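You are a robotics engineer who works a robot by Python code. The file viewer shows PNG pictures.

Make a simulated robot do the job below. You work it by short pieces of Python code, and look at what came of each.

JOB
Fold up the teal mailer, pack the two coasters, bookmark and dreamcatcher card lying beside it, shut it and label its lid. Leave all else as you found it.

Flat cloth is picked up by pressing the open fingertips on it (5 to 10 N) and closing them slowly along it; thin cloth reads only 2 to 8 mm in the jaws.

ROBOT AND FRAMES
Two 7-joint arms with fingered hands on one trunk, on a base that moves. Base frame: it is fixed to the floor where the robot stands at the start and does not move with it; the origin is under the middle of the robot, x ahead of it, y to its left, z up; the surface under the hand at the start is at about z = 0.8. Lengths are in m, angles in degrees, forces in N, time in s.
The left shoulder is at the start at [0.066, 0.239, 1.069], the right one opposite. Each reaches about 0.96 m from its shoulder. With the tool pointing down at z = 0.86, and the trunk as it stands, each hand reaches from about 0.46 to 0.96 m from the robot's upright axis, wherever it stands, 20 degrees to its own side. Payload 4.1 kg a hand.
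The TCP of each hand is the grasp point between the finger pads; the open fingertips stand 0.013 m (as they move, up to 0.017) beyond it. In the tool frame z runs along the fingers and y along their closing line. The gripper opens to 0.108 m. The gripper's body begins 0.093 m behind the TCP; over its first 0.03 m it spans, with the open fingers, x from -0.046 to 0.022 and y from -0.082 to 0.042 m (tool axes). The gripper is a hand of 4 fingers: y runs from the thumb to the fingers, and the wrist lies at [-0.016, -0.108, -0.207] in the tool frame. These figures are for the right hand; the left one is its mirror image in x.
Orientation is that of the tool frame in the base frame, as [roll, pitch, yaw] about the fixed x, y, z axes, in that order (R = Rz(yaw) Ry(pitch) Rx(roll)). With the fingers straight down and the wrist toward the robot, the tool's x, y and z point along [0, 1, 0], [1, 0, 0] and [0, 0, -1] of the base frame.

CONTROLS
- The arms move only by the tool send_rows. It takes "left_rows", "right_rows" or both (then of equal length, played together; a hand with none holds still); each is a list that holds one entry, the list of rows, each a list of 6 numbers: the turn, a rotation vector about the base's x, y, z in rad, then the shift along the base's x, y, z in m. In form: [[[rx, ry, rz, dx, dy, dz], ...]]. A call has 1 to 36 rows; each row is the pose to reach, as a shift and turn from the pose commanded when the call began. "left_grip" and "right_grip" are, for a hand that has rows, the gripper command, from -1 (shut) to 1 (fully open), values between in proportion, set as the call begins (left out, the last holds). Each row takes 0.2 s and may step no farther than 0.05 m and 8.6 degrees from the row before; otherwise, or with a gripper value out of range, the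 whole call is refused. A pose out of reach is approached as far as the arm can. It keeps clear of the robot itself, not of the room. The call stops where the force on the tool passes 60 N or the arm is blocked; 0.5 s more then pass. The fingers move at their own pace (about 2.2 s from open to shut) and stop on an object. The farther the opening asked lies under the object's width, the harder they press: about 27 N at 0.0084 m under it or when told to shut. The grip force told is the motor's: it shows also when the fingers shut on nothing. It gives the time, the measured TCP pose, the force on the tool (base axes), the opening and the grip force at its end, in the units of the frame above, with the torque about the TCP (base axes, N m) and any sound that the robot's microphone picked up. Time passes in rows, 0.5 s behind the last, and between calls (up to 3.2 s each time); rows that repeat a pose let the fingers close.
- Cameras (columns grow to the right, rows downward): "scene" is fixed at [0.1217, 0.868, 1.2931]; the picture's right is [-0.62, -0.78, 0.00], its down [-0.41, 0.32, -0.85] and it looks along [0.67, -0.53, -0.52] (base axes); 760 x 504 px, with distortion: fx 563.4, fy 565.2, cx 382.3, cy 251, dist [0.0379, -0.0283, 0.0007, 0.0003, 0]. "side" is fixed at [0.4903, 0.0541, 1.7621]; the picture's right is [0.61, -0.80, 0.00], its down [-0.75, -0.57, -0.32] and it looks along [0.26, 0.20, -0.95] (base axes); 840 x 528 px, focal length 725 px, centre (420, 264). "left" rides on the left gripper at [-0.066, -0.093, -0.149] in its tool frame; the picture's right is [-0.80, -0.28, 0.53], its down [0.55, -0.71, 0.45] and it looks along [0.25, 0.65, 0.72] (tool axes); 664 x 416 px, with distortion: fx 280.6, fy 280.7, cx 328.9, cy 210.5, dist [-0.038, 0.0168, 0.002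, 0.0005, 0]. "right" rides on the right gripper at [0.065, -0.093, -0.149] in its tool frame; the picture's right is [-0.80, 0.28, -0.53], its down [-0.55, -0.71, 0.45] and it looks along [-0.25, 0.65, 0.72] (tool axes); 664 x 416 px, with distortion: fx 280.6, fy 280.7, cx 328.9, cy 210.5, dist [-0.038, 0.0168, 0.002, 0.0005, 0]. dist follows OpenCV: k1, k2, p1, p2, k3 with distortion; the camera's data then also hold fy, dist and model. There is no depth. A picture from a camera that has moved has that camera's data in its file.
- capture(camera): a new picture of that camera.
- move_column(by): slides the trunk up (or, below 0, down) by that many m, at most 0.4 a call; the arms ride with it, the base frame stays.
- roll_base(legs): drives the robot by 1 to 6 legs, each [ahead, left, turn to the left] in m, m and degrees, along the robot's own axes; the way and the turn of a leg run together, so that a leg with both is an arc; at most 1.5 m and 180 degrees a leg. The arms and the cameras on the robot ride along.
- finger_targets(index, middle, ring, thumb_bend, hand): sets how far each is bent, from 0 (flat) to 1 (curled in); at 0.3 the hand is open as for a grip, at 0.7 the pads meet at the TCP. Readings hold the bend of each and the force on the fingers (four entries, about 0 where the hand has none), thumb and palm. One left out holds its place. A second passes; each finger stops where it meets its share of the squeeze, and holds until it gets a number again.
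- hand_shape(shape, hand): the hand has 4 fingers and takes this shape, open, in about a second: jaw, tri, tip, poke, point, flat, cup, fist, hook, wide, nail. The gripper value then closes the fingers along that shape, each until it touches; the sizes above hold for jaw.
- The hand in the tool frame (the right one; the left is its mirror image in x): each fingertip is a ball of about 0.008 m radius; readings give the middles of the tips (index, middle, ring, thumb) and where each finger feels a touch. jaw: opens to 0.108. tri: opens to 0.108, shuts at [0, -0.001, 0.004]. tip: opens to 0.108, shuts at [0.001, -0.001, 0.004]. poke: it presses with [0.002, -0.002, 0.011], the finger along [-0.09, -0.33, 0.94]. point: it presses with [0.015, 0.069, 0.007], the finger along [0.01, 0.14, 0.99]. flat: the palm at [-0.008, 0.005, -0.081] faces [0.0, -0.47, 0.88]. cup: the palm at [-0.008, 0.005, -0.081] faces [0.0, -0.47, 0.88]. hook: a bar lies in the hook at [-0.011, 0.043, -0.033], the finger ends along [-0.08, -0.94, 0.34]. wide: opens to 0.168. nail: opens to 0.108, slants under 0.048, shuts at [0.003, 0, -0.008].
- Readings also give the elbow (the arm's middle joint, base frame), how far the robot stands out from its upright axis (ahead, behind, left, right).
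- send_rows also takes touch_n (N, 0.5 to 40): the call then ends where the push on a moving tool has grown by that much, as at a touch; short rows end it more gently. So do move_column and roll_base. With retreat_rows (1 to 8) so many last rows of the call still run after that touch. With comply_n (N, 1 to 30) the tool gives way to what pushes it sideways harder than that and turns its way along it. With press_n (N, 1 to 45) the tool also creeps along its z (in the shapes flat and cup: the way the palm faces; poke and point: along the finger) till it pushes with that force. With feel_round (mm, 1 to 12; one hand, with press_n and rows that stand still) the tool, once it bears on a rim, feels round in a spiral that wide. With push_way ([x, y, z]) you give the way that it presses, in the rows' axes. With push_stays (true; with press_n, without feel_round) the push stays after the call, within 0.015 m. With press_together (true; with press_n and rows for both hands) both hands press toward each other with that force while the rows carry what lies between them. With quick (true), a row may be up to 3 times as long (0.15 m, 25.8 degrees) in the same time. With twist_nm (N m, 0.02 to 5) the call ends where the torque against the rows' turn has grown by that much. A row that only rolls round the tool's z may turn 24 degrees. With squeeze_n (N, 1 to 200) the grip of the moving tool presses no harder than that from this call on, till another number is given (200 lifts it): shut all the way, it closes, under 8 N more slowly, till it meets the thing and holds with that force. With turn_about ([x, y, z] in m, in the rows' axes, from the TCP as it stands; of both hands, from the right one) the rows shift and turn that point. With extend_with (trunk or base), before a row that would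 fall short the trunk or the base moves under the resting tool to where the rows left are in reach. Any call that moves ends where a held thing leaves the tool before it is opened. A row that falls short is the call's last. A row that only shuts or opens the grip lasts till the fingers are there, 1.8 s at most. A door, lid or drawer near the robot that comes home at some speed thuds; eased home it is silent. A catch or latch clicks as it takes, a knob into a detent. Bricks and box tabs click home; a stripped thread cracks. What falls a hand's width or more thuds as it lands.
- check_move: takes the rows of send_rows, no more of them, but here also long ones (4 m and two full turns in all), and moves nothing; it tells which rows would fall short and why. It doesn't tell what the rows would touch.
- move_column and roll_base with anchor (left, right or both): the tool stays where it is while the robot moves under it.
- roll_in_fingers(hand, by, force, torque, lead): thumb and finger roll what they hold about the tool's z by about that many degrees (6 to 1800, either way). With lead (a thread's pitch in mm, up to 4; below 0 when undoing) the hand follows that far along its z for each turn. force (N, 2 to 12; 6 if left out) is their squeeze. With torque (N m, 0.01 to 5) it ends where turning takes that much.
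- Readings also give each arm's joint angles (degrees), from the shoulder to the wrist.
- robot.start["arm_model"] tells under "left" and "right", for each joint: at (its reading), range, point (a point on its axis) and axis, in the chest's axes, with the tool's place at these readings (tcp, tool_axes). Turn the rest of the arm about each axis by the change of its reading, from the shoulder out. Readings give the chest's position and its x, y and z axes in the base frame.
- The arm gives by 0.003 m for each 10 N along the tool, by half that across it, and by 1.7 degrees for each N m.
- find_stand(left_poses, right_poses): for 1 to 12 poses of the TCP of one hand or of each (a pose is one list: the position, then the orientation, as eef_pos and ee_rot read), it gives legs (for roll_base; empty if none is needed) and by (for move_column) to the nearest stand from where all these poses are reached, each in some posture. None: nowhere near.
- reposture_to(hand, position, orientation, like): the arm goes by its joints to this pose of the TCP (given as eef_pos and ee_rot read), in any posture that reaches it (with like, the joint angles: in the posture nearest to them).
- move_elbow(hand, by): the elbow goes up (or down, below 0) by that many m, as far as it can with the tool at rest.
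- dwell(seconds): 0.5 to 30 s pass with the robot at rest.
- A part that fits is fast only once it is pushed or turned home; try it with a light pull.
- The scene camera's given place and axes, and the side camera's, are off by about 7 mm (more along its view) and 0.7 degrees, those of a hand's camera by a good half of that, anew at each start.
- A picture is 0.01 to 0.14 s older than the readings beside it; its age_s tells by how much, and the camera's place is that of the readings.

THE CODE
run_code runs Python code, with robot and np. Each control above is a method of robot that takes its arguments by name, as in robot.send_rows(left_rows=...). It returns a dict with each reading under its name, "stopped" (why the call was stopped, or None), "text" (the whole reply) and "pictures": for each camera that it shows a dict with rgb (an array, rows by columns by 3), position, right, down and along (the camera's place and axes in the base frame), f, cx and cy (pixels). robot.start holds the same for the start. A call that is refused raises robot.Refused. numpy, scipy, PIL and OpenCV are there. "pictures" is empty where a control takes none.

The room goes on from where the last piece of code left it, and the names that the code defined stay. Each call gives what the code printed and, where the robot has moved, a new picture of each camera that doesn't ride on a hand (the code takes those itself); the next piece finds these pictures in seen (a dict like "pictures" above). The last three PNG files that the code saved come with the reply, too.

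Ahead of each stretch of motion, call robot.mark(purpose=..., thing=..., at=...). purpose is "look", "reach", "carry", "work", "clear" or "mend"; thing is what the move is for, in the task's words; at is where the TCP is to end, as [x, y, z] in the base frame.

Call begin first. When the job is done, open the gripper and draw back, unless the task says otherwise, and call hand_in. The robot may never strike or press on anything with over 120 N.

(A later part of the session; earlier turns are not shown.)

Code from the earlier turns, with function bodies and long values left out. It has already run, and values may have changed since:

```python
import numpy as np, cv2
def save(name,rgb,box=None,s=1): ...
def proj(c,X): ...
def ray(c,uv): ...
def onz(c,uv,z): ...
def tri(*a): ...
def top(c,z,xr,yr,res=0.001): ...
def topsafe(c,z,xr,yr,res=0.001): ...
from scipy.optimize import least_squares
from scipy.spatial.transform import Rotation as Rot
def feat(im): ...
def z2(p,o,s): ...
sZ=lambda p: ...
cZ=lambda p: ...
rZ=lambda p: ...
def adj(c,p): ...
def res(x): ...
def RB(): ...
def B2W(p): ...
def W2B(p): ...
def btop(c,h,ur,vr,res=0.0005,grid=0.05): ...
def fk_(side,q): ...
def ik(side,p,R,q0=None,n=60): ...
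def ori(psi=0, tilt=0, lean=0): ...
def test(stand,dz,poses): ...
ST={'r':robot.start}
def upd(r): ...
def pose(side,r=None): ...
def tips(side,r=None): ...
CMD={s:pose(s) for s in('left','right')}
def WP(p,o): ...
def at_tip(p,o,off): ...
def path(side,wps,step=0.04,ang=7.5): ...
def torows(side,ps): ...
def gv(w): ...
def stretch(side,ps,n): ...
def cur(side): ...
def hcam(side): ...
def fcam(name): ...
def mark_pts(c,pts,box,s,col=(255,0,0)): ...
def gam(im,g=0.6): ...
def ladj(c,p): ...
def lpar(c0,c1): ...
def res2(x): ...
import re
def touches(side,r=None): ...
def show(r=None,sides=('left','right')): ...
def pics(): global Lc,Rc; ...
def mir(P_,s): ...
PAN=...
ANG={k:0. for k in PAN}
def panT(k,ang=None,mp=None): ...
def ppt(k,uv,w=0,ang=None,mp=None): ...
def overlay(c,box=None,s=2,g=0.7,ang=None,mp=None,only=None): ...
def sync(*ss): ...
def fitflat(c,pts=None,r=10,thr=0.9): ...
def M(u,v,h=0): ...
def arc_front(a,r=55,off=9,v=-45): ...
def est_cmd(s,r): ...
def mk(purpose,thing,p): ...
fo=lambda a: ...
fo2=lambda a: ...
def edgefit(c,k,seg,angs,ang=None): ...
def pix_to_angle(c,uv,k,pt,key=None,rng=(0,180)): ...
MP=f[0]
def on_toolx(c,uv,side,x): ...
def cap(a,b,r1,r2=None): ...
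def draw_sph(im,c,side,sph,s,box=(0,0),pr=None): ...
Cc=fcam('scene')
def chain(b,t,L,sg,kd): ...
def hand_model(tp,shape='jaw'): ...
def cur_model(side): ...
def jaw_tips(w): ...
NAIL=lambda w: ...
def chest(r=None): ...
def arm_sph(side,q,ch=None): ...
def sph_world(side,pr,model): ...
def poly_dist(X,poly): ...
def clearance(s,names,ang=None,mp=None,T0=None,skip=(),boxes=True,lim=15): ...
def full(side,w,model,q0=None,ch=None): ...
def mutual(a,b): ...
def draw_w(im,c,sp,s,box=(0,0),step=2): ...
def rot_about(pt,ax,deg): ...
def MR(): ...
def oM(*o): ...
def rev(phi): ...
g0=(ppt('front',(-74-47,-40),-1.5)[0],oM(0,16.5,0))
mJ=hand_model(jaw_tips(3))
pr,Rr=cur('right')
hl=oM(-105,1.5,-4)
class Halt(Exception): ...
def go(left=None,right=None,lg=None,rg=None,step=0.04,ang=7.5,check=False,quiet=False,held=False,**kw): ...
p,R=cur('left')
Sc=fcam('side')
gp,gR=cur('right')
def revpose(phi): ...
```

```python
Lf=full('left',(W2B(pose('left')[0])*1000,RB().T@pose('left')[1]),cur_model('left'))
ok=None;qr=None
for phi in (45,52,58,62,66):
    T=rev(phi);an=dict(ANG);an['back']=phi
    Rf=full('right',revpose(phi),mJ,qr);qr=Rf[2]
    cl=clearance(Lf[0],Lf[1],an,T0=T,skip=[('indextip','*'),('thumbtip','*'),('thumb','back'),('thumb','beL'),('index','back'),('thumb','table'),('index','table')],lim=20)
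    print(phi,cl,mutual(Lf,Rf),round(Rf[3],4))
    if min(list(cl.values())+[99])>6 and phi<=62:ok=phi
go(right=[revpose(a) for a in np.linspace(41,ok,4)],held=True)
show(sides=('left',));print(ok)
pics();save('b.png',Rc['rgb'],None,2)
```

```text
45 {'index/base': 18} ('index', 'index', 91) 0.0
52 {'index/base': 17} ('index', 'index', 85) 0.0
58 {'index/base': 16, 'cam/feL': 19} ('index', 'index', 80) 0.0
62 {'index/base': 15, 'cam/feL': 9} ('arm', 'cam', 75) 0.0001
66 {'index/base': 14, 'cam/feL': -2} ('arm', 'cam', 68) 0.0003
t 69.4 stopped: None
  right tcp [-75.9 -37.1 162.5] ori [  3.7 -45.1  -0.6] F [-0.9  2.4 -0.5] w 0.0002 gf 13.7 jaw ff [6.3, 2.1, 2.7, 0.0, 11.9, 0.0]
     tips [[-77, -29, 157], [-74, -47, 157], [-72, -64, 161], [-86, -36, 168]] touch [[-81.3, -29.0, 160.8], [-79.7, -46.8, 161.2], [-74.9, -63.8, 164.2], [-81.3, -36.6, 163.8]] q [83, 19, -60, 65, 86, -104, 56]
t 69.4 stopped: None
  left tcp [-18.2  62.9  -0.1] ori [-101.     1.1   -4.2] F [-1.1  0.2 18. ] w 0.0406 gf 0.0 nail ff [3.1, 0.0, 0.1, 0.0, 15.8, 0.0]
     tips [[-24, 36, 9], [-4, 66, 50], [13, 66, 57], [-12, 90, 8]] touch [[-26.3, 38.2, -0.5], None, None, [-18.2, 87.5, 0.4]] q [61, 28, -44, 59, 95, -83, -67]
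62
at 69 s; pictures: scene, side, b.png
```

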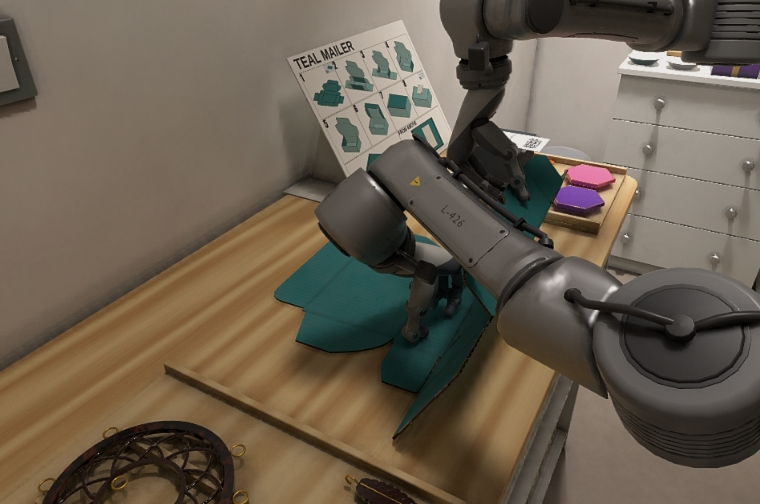

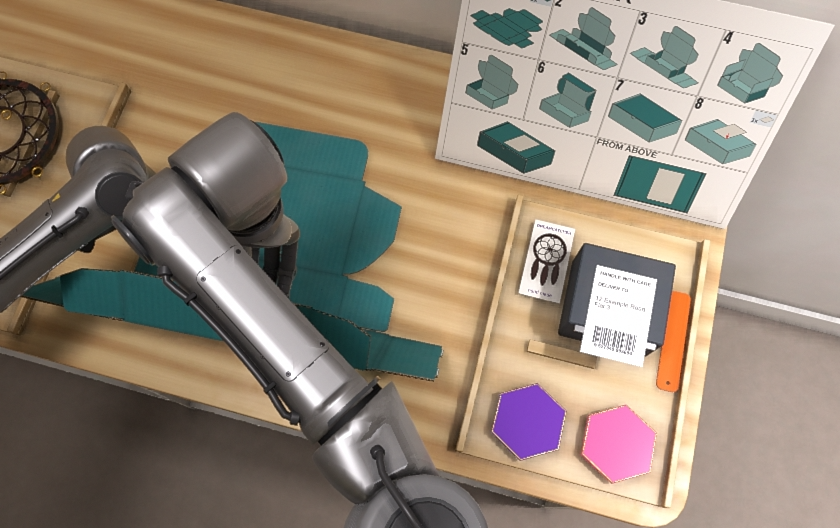

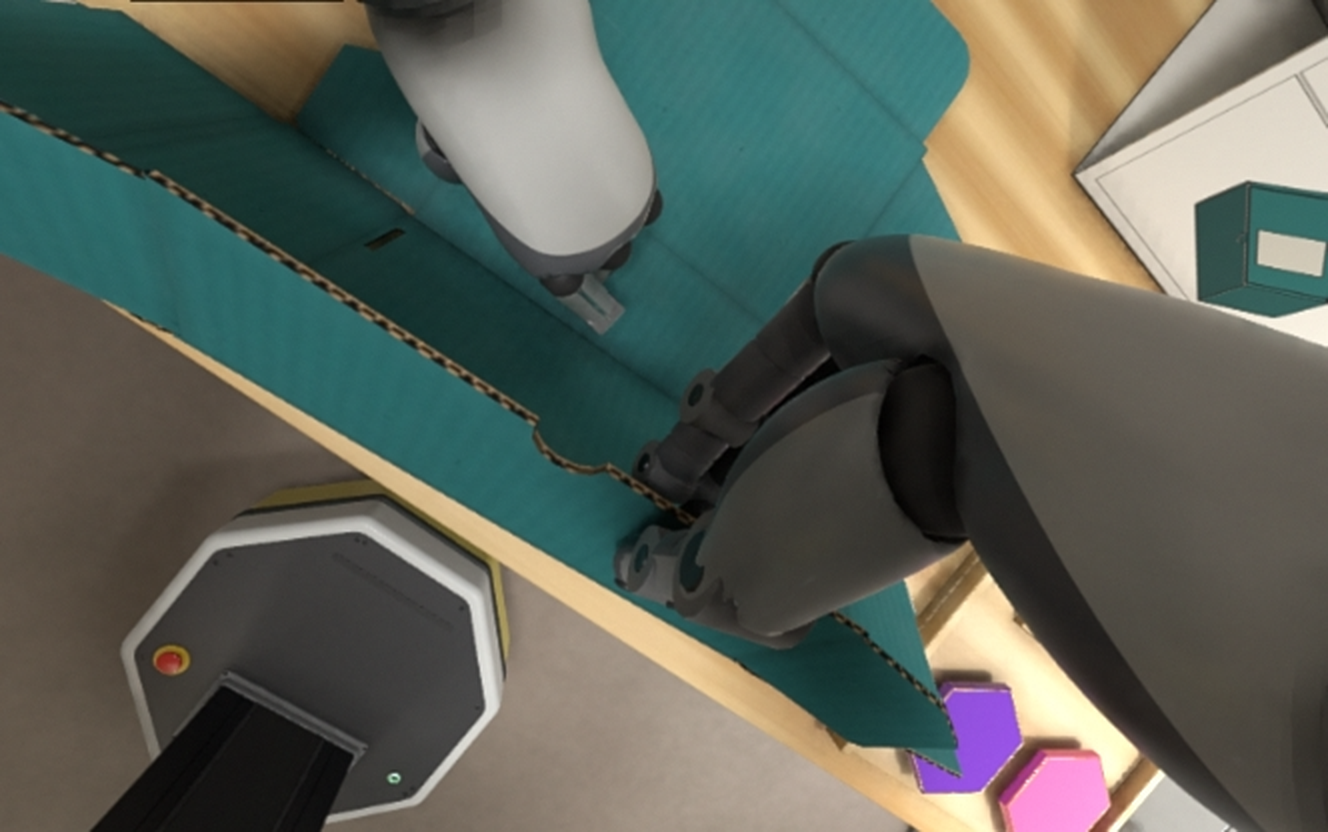

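```python
mk('work','teal mailer (lay the base down again)',gp)
go(right=[revpose(a) for a in (54,45,36,28)],held=True,quiet=True)
MPn=np.array([-134,2,0.]);Rz=Rot.from_euler('z',MPn[2]-MP[2],degrees=True).as_matrix()
def shifted(w,f):
    Rz=Rot.from_euler('z',(MPn[2]-MP[2])*f,degrees=True).as_matrix();o=np.array([MP[0],MP[1],0]);on=o+f*(np.array([MPn[0],MPn[1],0])-o)
    return (Rz@(w[0]-o)+on,Rz@w[1])
CMD['left']=est_cmd('left',ST['r']);p,R=cur('left')
hp=ppt('base',(-5,228),0,mp=MPn)[0]
Lw=[(p+[0,0,25],R),(p+[-10,30,70],ori(-90,2,0)),(hp+[20,-20,85],ori(-50,2,0)),(hp+[0,0,25],ori(-35,2,0))]
Rw=[shifted(revpose(a),f) for a,f in((28,0),(28,0),(28,0),(27,0),(24,0.1),(19,.3),(14,.55),(9,.8),(5,1),(2,1),(0,1),(0,1),(0,1),(0,1))]
pl_=path('left',Lw);prr=path('right',Rw);print(len(pl_),len(prr))
go(left=Lw,right=Rw)
MP=MPn.copy();ANG['back']=20
pics();Sc=fcam('side');print(fitflat(Sc))
save('b.png',overlay(Rc));save('c.png',overlay(Lc))
```

```text
11 14
t 75.7 stopped: None
  left tcp [-138.9  231.    20.9] ori [-35.    2.2  -0.1] F [-0.1  0.7 -0.6] w 0.0407 gf 0.1 nail ff [0.0, 0.1, 0.0, 0.1, 0.1, 0.0]
     tips [[-117, 214, 31], [-139, 242, 72], [-132, 258, 80], [-163, 249, 28]] touch None q [22, 59, -32, 121, 51, -60, 18]
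  right tcp [-223.6  -38.9   45.7] ori [ 0.2 16.9  0.1] F [-0.9 -0.5  4.5] w 0.0006 gf 14.4 jaw ff [7.8, 1.0, 2.5, 0.0, 11.5, 0.1]
     tips [[-219, -31, 42], [-218, -49, 44], [-221, -66, 47], [-233, -37, 40]] touch [[-224.0, -30.7, 41.2], [-223.5, -48.9, 41.9], [-226.4, -66.5, 44.3], [-228.4, -39.1, 43.0]] q [61, 29, -93, 129, 4, -105, 109]
(array([-134.01873533,   -0.28902475,   -1.89809707]), 13, np.float64(13.020593178714734))
at 76 s; pictures: scene, side, b.png, c.png
```

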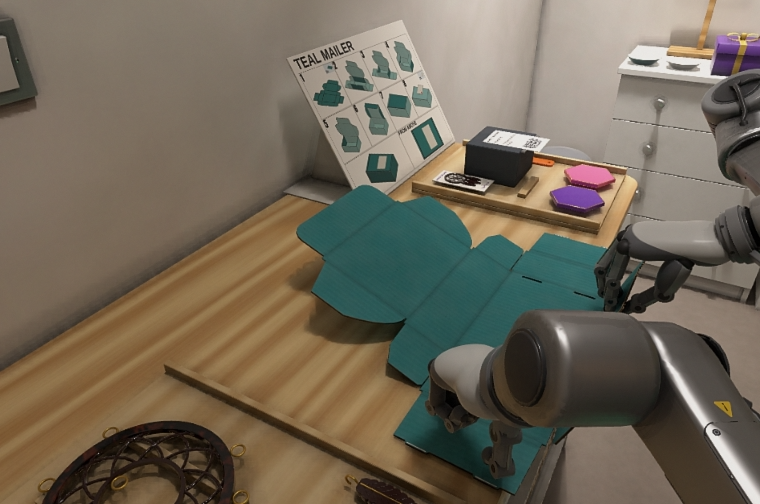

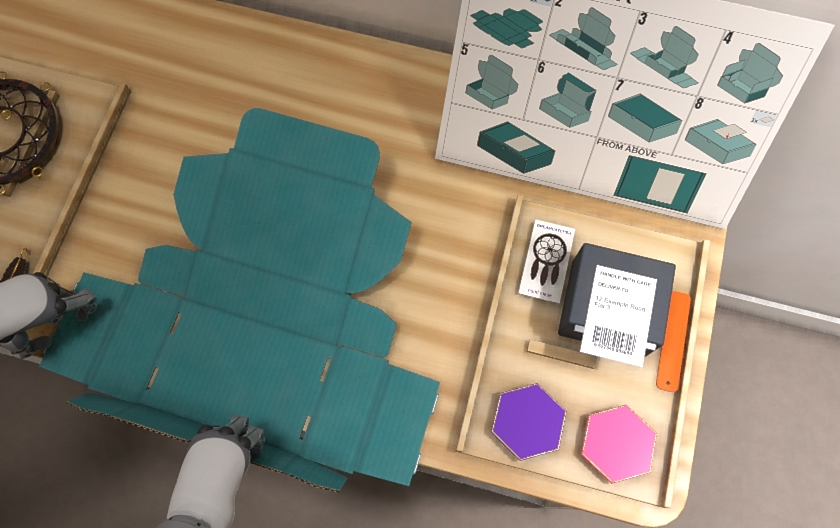

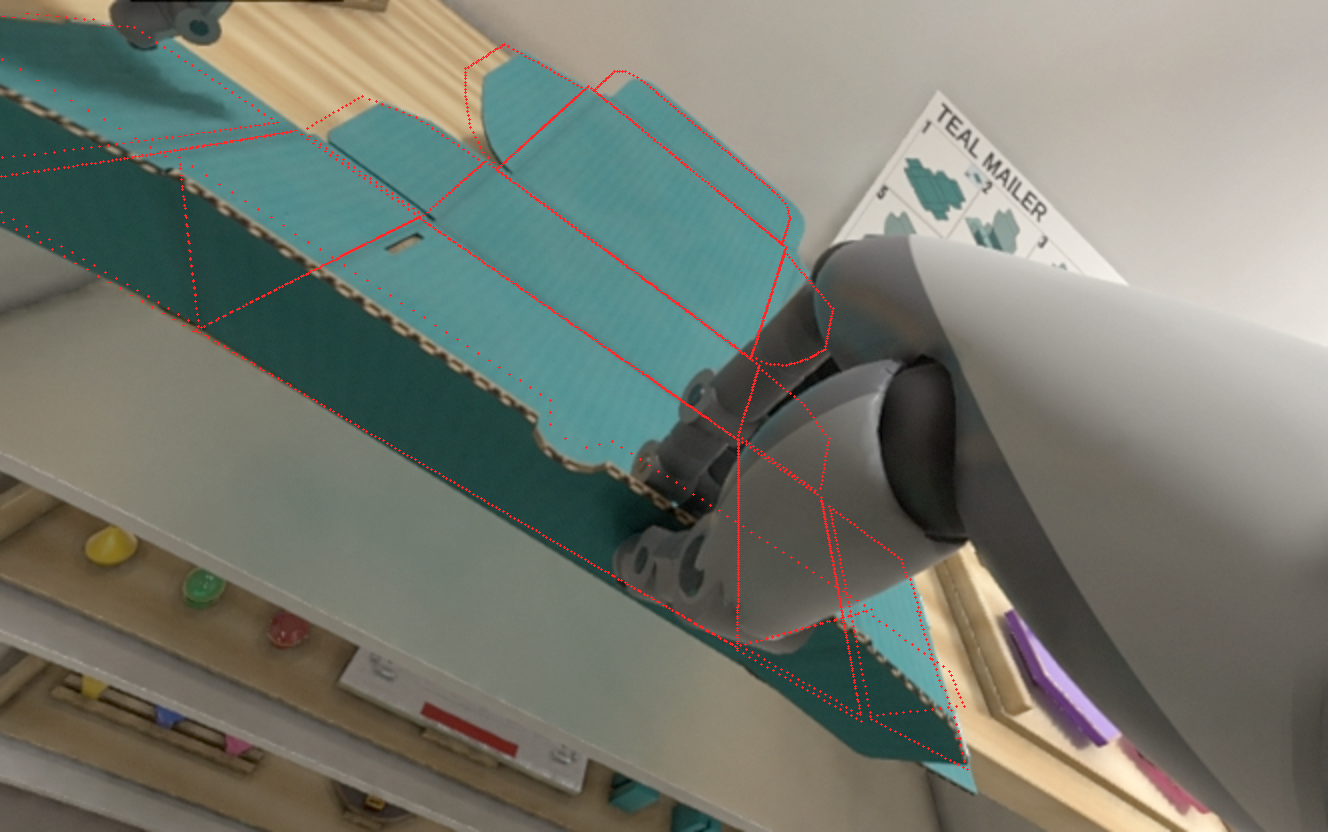

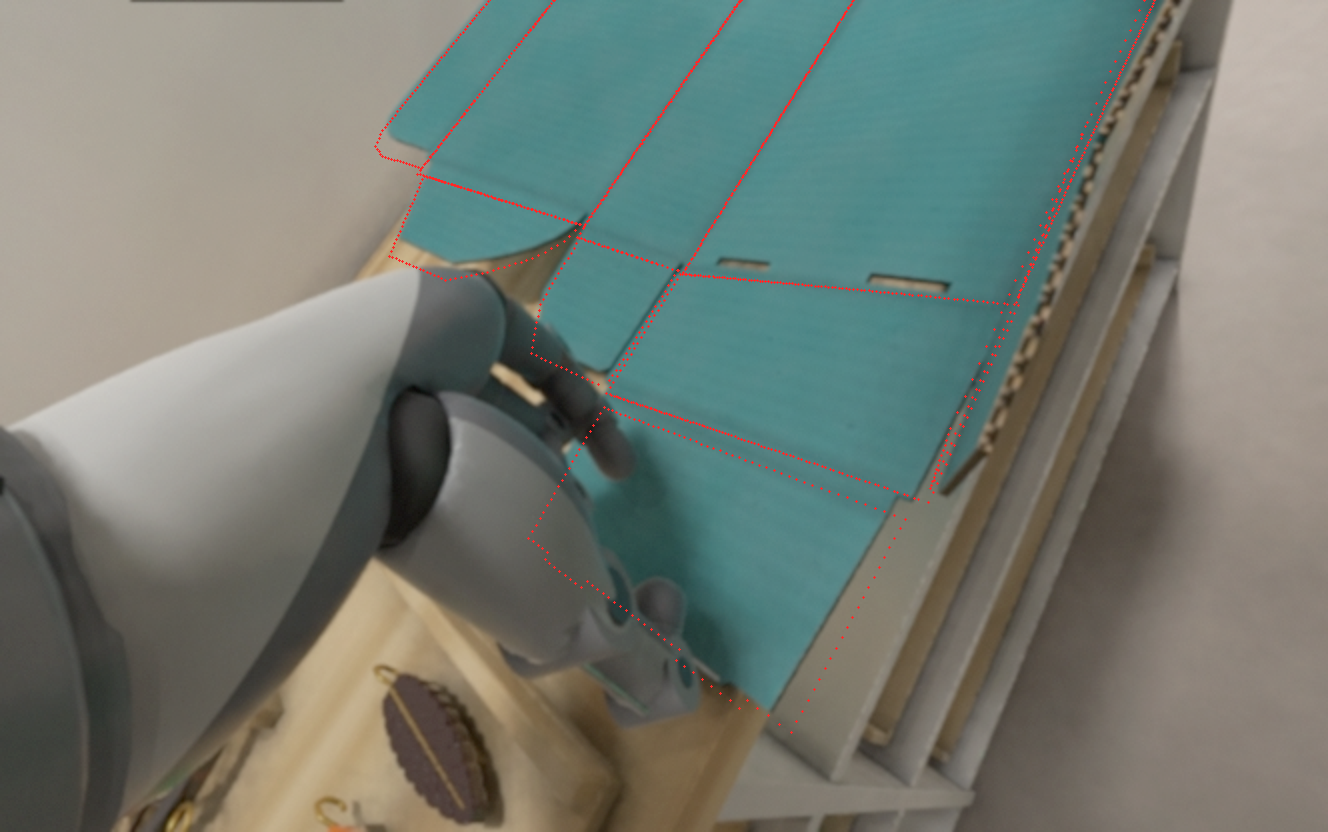

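```python
from scipy.ndimage import map_coordinates
def teal(c):
    im=np.asarray(c['rgb']).astype(np.float32)+3
    return np.clip(((im[...,1]+im[...,2])/2-im[...,0])/im.sum(-1)/0.16+0.15,0,1)
def robot_mask(c):
    H,W=c['rgb'].shape[:2];m=np.zeros((H,W),np.uint8)
    for sd in('left','right'):
        p,R=pose(sd);sp=full(sd,(W2B(p)*1000,RB().T@R),cur_model(sd))[0]
        X=B2W(sp[:,:3]/1000);d=X-c['position'];z=d@c['along'];ok=(z>0.05)&(np.hypot(d@c['right'],d@c['down'])<1.7*z)
        for uv,r,zz in zip(proj(c,X)[ok],sp[ok,3],z[ok]):cv2.circle(m,(int(uv[0]),int(uv[1])),int((r+2)/1000/zz*c['f'])+1,1,-1)
    return m
SAMP={}
for k,(par,h,pl_) in PAN.items():
    q=np.array(pl_+[pl_[0]],float);a_=[];n_=[]
    for a,b in zip(q[:-1],q[1:]):
        L=np.linalg.norm(b-a)
        if L<8:continue
        for t in (np.arange(int(L/5))+.5)/int(L/5):a_.append(a+(b-a)*t);n_.append((b-a)/L)
    SAMP[k]=(np.array(a_),np.array(n_))
def fit(cams_,keys,iters=(10,6,3),pose_=True,manual=(),panels=None,prior=15,verbose=True):
    global MP
    Ts=[teal(c) for c in cams_];Ms=[robot_mask(c) for c in cams_]
    x=np.array(list(MP)+[ANG[k] for k in keys],float);xi=x.copy()
    def unpack(x):
        an=dict(ANG);an.update(zip(keys,x[3:]));return an,(x[:3] if pose_ else MP)
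    for rad in iters:
        an,mp=unpack(x);obs_=[]
        for ci,c in enumerate(cams_):
            H,W=Ts[ci].shape
            for k in (panels or PAN):
                a,t=SAMP[k];X=B2W(ppt(k,a,0,an,mp)/1000);X2=B2W(ppt(k,a+t,0,an,mp)/1000)
                d=X-c['position'];z=d@c['along'];ok=(z>0.03)&(np.hypot(d@c['right'],d@c['down'])<1.7*z)
                uv=proj(c,X);tt=proj(c,X2)-uv;tt/=np.linalg.norm(tt,axis=1)[:,None]+1e-9;nn=np.c_[-tt[:,1],tt[:,0]]
                cen=proj(c,B2W(ppt(k,np.mean(PAN[k][2],0),0,an,mp)/1000))[0]
                nn*=np.sign(((uv-cen)*nn).sum(1))[:,None]
                for i in np.where(ok&(uv[:,0]>3)&(uv[:,0]<W-4)&(uv[:,1]>3)&(uv[:,1]<H-4))[0]:
                    if Ms[ci][int(uv[i,1]),int(uv[i,0])]:continue
                    sc=c['f']/z[i]/1000;rr=max(2.5,rad*sc);s=np.arange(-rr,rr+.01,.5)
                    pr=map_coordinates(Ts[ci],[uv[i,1]+s*nn[i,1],uv[i,0]+s*nn[i,0]],order=1,mode='nearest')
                    cr=np.where((pr[:-1]>.5)&(pr[1:]<=.5))[0]
                    if len(cr)==0 or pr[-1]>.4 or pr[0]<.6:continue
                    j=cr[-1];so=s[j]+.5*(pr[j]-.5)/(pr[j]-pr[j+1]);e=uv[i]+so*nn[i]
                    if not(0<=e[0]<W and 0<=e[1]<H) or Ms[ci][int(e[1]),int(e[0])]:continue
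                    obs_.append((ci,k,a[i],e,nn[i],max(sc,0.75)))
        groups={}
        for o in obs_:groups.setdefault((o[0],o[1]),[]).append(o)
        G=[(ci,k,*[np.array([o[j] for o in g]) for j in (2,3,4,5)]) for (ci,k),g in groups.items()]
        def f(x):
            an,mp=unpack(x);r=[(x-xi)/prior]
            for ci,k,a,e,n,sc in G:r.append(((proj(cams_[ci],B2W(ppt(k,a,0,an,mp)/1000))-e)*n).sum(1)/sc/(1 if cams_[ci]['f']>400 else 1.7))
            for c,uv,k,pt in manual:r.append((proj(c,B2W(ppt(k,pt,0,an,mp)/1000))[0]-np.array(uv))*2)
            return np.concatenate(r)
        so=least_squares(f,x,loss='cauchy',f_scale=max(1,rad/4));x=so.x
    an,mp=unpack(x);ANG.update(an);MP=np.array(mp)
    cnt={}
    for o in obs_:cnt[o[1]]=cnt.get(o[1],0)+1
    if verbose:print('MP',MP.round(1),{k:(round(float(ANG[k]),1),cnt.get(k,0)) for k in keys},'n',len(obs_),'med',np.median(np.abs(so.fun)).round(2))
def look():
    global Sc,Cc,Rc,Lc,AC
    Sc=fcam('side');Cc=fcam('scene');Rc=hcam('right');Lc=hcam('left');AC=[Sc,Cc,Rc,Lc]
def ov4(name='a.png',only=None):
    a=overlay(Sc,(20,60,520,528),1.75,only=only);b=overlay(Cc,(230,40,730,504),1.75,only=only);h=min(a.shape[0],b.shape[0])
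    top=np.hstack([a[:h],b[:h]]);c=np.hstack([overlay(Lc,None,1.32,only=only),overlay(Rc,None,1.32,only=only)]);w=min(top.shape[1],c.shape[1])
    save(name,np.vstack([top[:,:w],c[:,:w]]))
look();MP=np.array([-134,-0.3,-1.9]);ANG['front']=69
fit(AC,['front','back','lid']);ov4()
```

```text
MP [-135.2   -1.2   -2.2] {'front': (71.3, 90), 'back': (21.0, 9), 'lid': (-0.4, 15)} n 1020 med 0.53
at 76 s; pictures: a.png
```

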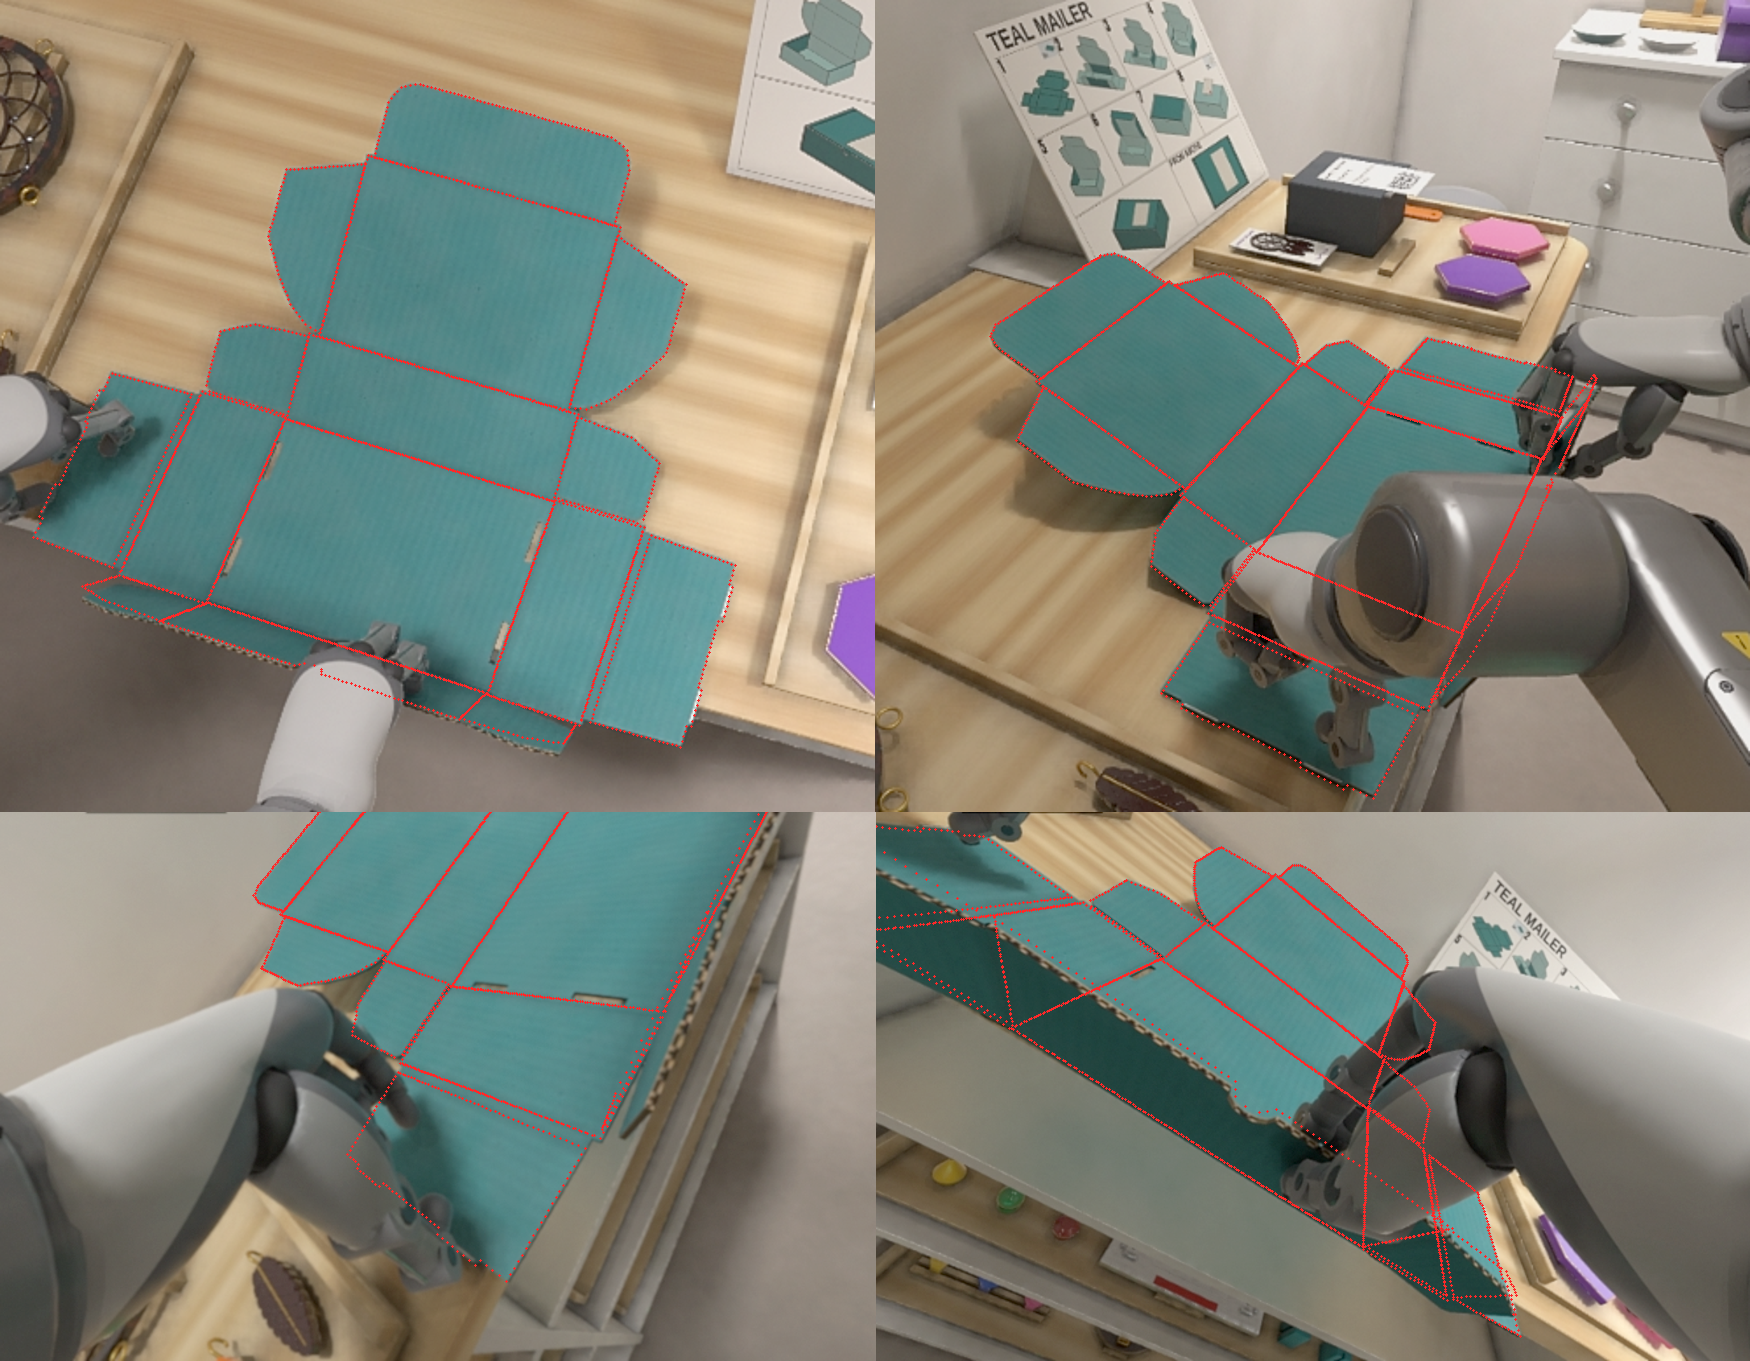

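```python
mk('work','teal mailer (hold the side flap down)',M(-2,228,0))
hl=oM(-35,2,0)
go(left=[(M(-2,228,4),hl)],quiet=True)
p,R=cur('left')
go(left=[(p+[0,0,-7],R)]*3,press_n=18,push_way=[0,0,-1],push_stays=True)
pr,Rr=cur('right')
mk('reach','teal mailer (lid edge)',M(250,-20,190))
go(right=[(pr,Rr),(pr+[0,0,2],Rr)],rg=34,quiet=True)
go(right=[(pr-55*Rr[:,2],Rr),(M(80,-25,170),oM(0,15,0))])
r=upd(robot.hand_shape(shape='hook',hand='right'));print(r['right_fingertips'],r['right_gripper_width'],r['right_bend'])
look();fit(AC,['front','back','lid']);ov4()
```

```text
t 77.5 stopped: None
  left tcp [-128.7  225.6    0.5] ori [-37.1   1.9   0.2] F [-2.2  2.4 19.7] w 0.0411 gf 0.0 nail ff [6.3, 0.1, 0.0, 0.0, 14.3, 0.0]
     tips [[-108, 209, 9], [-128, 237, 51], [-121, 252, 60], [-151, 244, 10]] touch [[-110.2, 207.7, -0.2], None, None, [-150.8, 237.6, 1.1]] q [24, 57, -34, 117, 52, -58, 14]
t 82.1 stopped: None
  right tcp [-56.9 -29.7 173.2] ori [-2.1 14.7  0.3] F [ 0.7 -0.9  0. ] w 0.0351 gf 0.0 jaw ff [0.1, 0.0, 0.0, 0.1, 0.0, 0.1]
     tips [[-32, -22, 176], [-32, -41, 175], [-34, -58, 179], [-80, -31, 164]] touch None q [74, 32, -74, 110, 27, -92, 93]
[[0.0089, 0.0521, -0.0125], [-0.0104, 0.0412, -0.01], [-0.0313, 0.0354, -0.0144], [0.0119, 0.0465, -0.0236]] 0.04 [0.41, 0.5, 0.54, 0.76]
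MP [-134.9   -1.2   -2.1] {'front': (70.1, 26), 'back': (19.3, 10), 'lid': (0.3, 19)} n 852 med 0.47
at 84 s; pictures: scene, side, a.png
```

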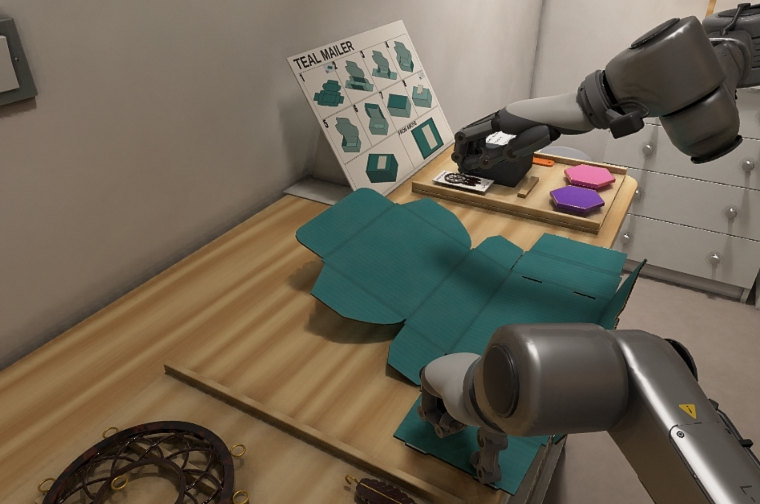

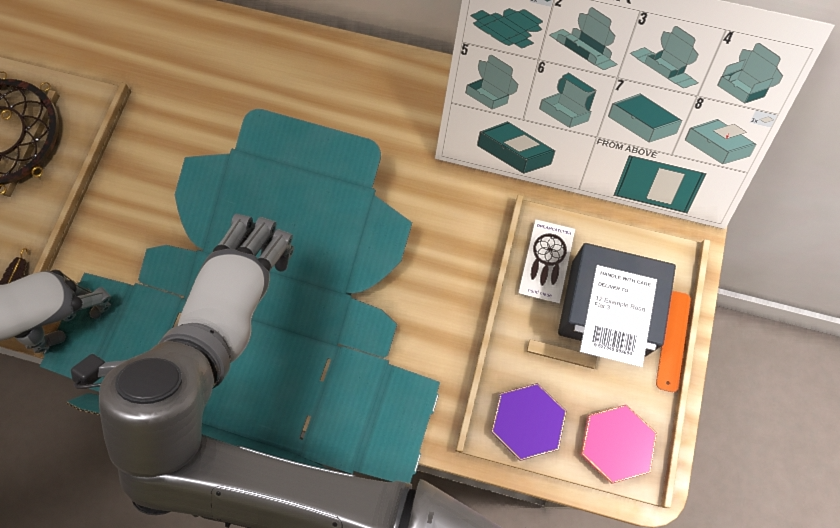

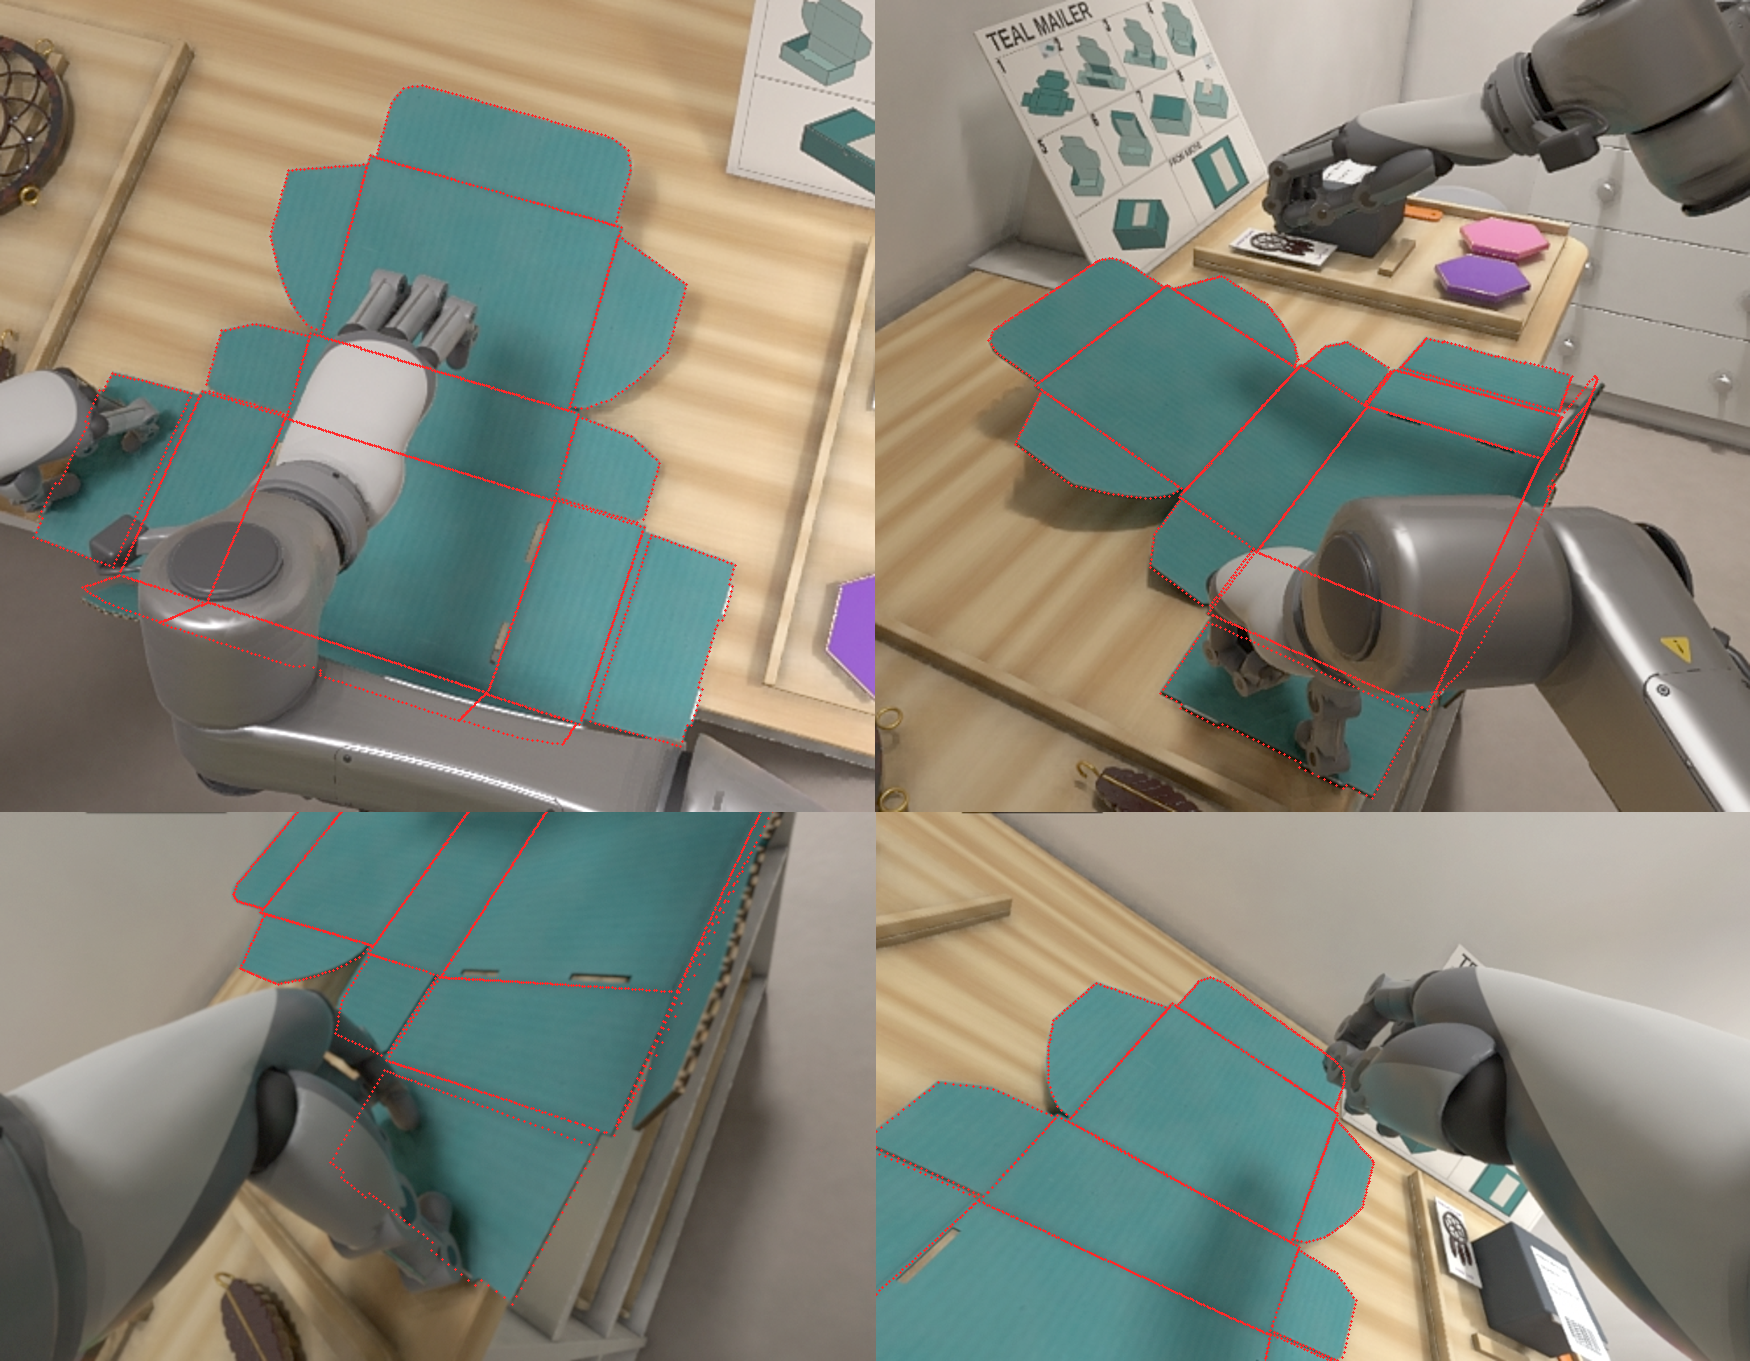

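```python
for tilt in(-10,0,10,20):
    for u in range(100,220,10):
        f=full('right',((u,-35,75),oM(0,tilt,0)),mJ)
        if f[3]>0.002 or f[2][3]<15:print(tilt,'max u',u-10);break
print(ppt('tuck',(351,-35)))
```

```text
-10 max u 110
0 max u 140
10 max u 170
20 max u 200
[[198.58759168 -48.62437426  92.69195601]]
at 84 s; pictures: none, as the robot has not moved
```

```python
r=upd(robot.finger_targets(index=0.36,middle=0.36,ring=0.36,hand='right'));print(r['right_fingertips'],r['right_bend'])
FT=np.array(r['right_fingertips'])*1000;FM=FT[:2].mean(0);mR=cur_model('right');sync('right')
def lidtip(th,r_=277,dep=12,off=9,v=-25):
    t=np.radians(th);E=np.array([74+r_*np.cos(t),-1.5+r_*np.sin(t)])
    a=np.radians(max(80,th));C_=E+off*np.array([np.sin(a),-np.cos(a)])-dep*np.array([np.cos(a),np.sin(a)])
    return M(C_[0],v,C_[1])
lo_=lambda th:oM(2,12-max(0,th-60)*0.15,0)
Lf=full('left',(W2B(pose('left')[0])*1000,RB().T@pose('left')[1]),cur_model('left'))
qr=None
for th in (19,30,50,70,90,110,125,140,146):
    an=dict(ANG);an['back']=min(th,141);an['lid']=0
    Rf=full('right',at_tip(lidtip(th),lo_(th),FM),mR,qr);qr=Rf[2]
    print(th,clearance(Rf[0],Rf[1],an,lim=8),clearance(Lf[0],Lf[1],an,skip=[(a,b) for a in('index','indextip','thumb','thumbtip') for b in('table','inL','stripL','sideL')],lim=20),mutual(Lf,Rf),Rf[2].round(),round(Rf[3],4))
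W=[at_tip(lidtip(19,off=18,dep=-25),lo_(19),FM),at_tip(lidtip(19,off=16,dep=13),lo_(19),FM)]
W2=[at_tip(lidtip(th),lo_(th),FM) for th in range(22,141,7)]
go(right=W+W2,check=True)
```

```text
[[0.0083, 0.0505, -0.0048], [-0.0098, 0.0409, -0.0029], [-0.0287, 0.0344, -0.0081], [0.0125, 0.0424, -0.0198]] [0.42, 0.48, 0.54, 0.75]
19 {'index/tuck': 7, 'indextip/tuck': 3, 'middle/tuck': 5, 'middletip/tuck': 1, 'ring/tuck': -1, 'ringtip/tuck': -5, 'thumbtip/tuck': -8} {} ('index', 'arm', 211) [ 78.   9. -80.  40.  39. -46.  68.] 0.0001
30 {'index/tuck': 6, 'indextip/tuck': 3, 'middle/tuck': 4, 'middletip/tuck': 1, 'ring/tuck': -2, 'ringtip/tuck': -5, 'thumbtip/tuck': -8} {} ('index', 'cam', 229) [ 79.  17. -78.  56.  37. -56.  72.] 0.0002
50 {'index/tuck': 6, 'indextip/tuck': 3, 'middle/tuck': 4, 'middletip/tuck': 1, 'ring/tuck': -2, 'ringtip/tuck': -6, 'thumbtip/tuck': -8} {} ('index', 'cam', 258) [ 81.  26. -74.  79.  37. -71.  77.] 0.0
70 {'index/tuck': 6, 'indextip/tuck': 3, 'middle/tuck': 4, 'middletip/tuck': -2, 'ring/tuck': -2, 'ringtip/tuck': -8, 'thumbtip/tuck': -8} {} ('arm', 'cam', 252) [ 82.  32. -70.  99.  40. -85.  83.] 0.0
90 {'indextip/tuck': 3, 'middle/tuck': 7, 'middletip/tuck': -6, 'ring/tuck': 1, 'ringtip/tuck': -6, 'thumbtip/tuck': -7} {} ('arm', 'cam', 244) [ 83.  34. -67. 116.  46. -98.  91.] 0.0
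110 {'indextip/tuck': 3, 'middletip/tuck': -7, 'ring/tuck': 6, 'ringtip/tuck': -7, 'thumbtip/tuck': -1} {'index/beL': 14} ('arm', 'cam', 237) [  81.   33.  -65.  130.   50. -109.  101.] 0.0002
125 {'indextip/tuck': 2, 'middletip/tuck': -7, 'ringtip/tuck': -9, 'thumbtip/tuck': 3} {'index/beL': 5} ('arm', 'thumbtip', 232) [  81.   31.  -69.  139.   53. -113.  112.] 0.0001
140 {'indextip/tuck': 1, 'middletip/tuck': -6, 'ringtip/tuck': -6, 'thumbtip/tuck': 7} {'index/beL': 4, 'indextip/beL': 13} ('arm', 'cam', 211) [  81.   28.  -76.  142.   54. -113.  122.] 0.0118
146 {'index/tuck': -4, 'indextip/tuck': -6, 'middle/tuck': -10, 'middletip/tuck': -10, 'ring/tuck': -10, 'ringtip/tuck': -10, 'thumbtip/tuck': -3} {'index/beL': 4, 'indextip/beL': 12} ('arm', 'cam', 201) [  81.   26.  -79.  142.   53. -113.  124.] 0.0181
25 rows: every row is in reach
at 85 s; pictures: scene, side
```

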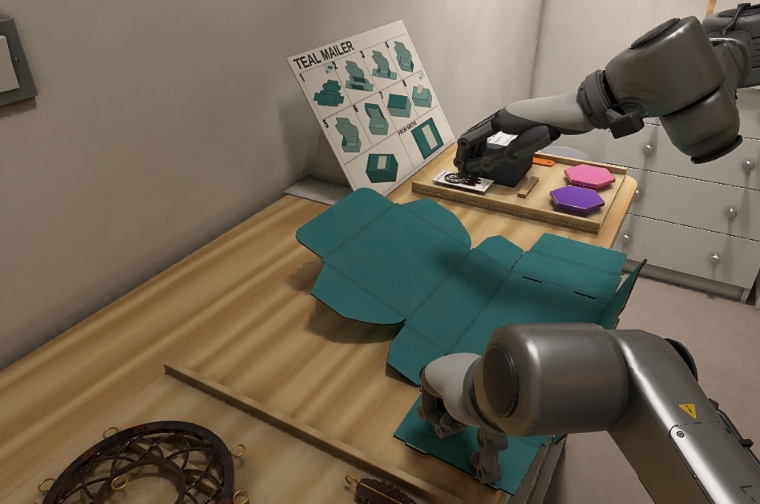

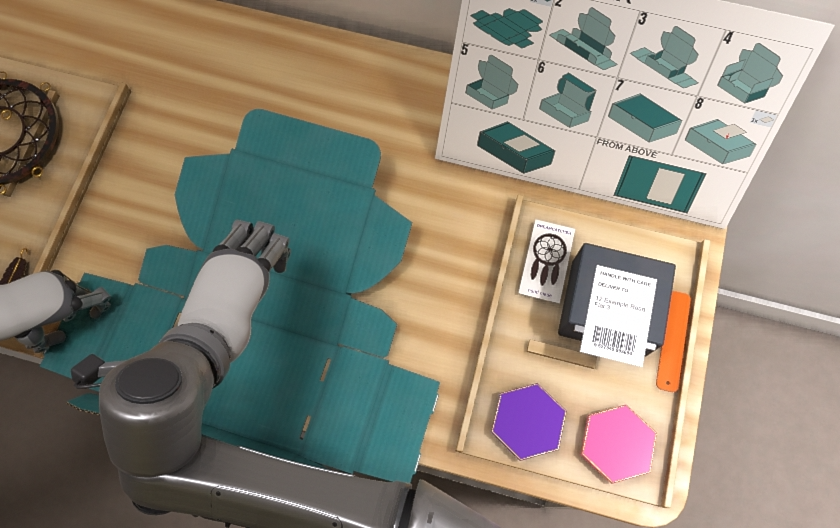

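```python
r=upd(robot.hand_shape(shape='point',hand='right'));print(r['right_fingertips'],r['right_bend'],r['right_gripper_width'])
FT=np.array(r['right_fingertips'])*1000;PT=FT[0].copy();mP=cur_model('right');sync('right')
ltilt=lambda th:float(np.interp(th,[19,30,60,90,110,140],[1,-3,-10,-10,-10,-5]))
def lidtip(th,r_=277,dep=16,off=9,v=-15):
    t=np.radians(th);E=np.array([74+r_*np.cos(t),-1.5+r_*np.sin(t)])
    a=np.radians(max(98+ltilt(th),th));C_=E+off*np.array([np.sin(a),-np.cos(a)])-dep*np.array([np.cos(a),np.sin(a)])
    return M(C_[0],v,C_[1])
lo_=lambda th:oM(2+max(0,th-70)*0.45,ltilt(th),0)
qr=None
for th in (19,30,50,70,90,110,125,140,146):
    an=dict(ANG);an['back']=th;an['lid']=0
    Rf=full('right',at_tip(lidtip(th),lo_(th),PT),mP,qr);qr=Rf[2]
    print(th,clearance(Rf[0],Rf[1],an,lim=12),mutual(Lf,Rf),Rf[2].round(),round(Rf[3],4))
W=[at_tip(lidtip(19,off=12,dep=-25),lo_(19),PT),at_tip(lidtip(19,off=14,dep=16),lo_(19),PT)]
W2=[at_tip(lidtip(th),lo_(th),PT) for th in range(21,147,7)]
go(right=W+W2,check=True)
look();save('a.png',overlay(Cc,(430,40,700,220),5,only=[]))
```

```text
[[0.0142, 0.0693, -0.0008], [-0.0109, -0.0081, -0.0592], [-0.027, -0.0111, -0.0627], [0.011, 0.0384, -0.0303]] [0.27, 0.98, 0.96, 0.97] 0.0
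19 {'index/tuck': -5, 'indextip/tuck': -5, 'thumbtip/tuck': 11} ('index', 'arm', 231) [ 81.   8. -77.  36.  55. -54.  55.] 0.0002
30 {'index/tuck': -5, 'indextip/tuck': -5} ('index', 'arm', 266) [ 84.  14. -73.  48.  58. -64.  56.] 0.0002
50 {'index/tuck': -6, 'indextip/tuck': -6} ('wrist', 'cam', 305) [ 87.  23. -68.  69.  61. -79.  62.] 0.0
70 {'index/tuck': -6, 'indextip/tuck': -6} ('index', 'indextip', 294) [ 88.  30. -64.  89.  65. -91.  73.] 0.0
90 {'index/tuck': -6, 'indextip/tuck': -6} ('index', 'indextip', 265) [ 85.  37. -60. 110.  69. -95.  77.] 0.0
110 {'index/tuck': 1, 'indextip/tuck': -2} ('index', 'indextip', 249) [ 82.  41. -58. 127.  71. -96.  80.] 0.0002
125 {'index/tuck': 4, 'indextip/tuck': -2} ('cam', 'indextip', 233) [ 78.  42. -60. 139.  66. -95.  82.] 0.0002
140 {'index/tuck': 8, 'indextip/tuck': -3} ('cam', 'indextip', 220) [  56.   27.  -48.  142.   52. -113.   67.] 0.0236
146 {'index/tuck': 10, 'indextip/tuck': -3} ('cam', 'indextip', 220) [  52.   25.  -49.  142.   48. -113.   62.] 0.0318
26 rows: every row is in reach
at 87 s; pictures: scene, side, a.png
```

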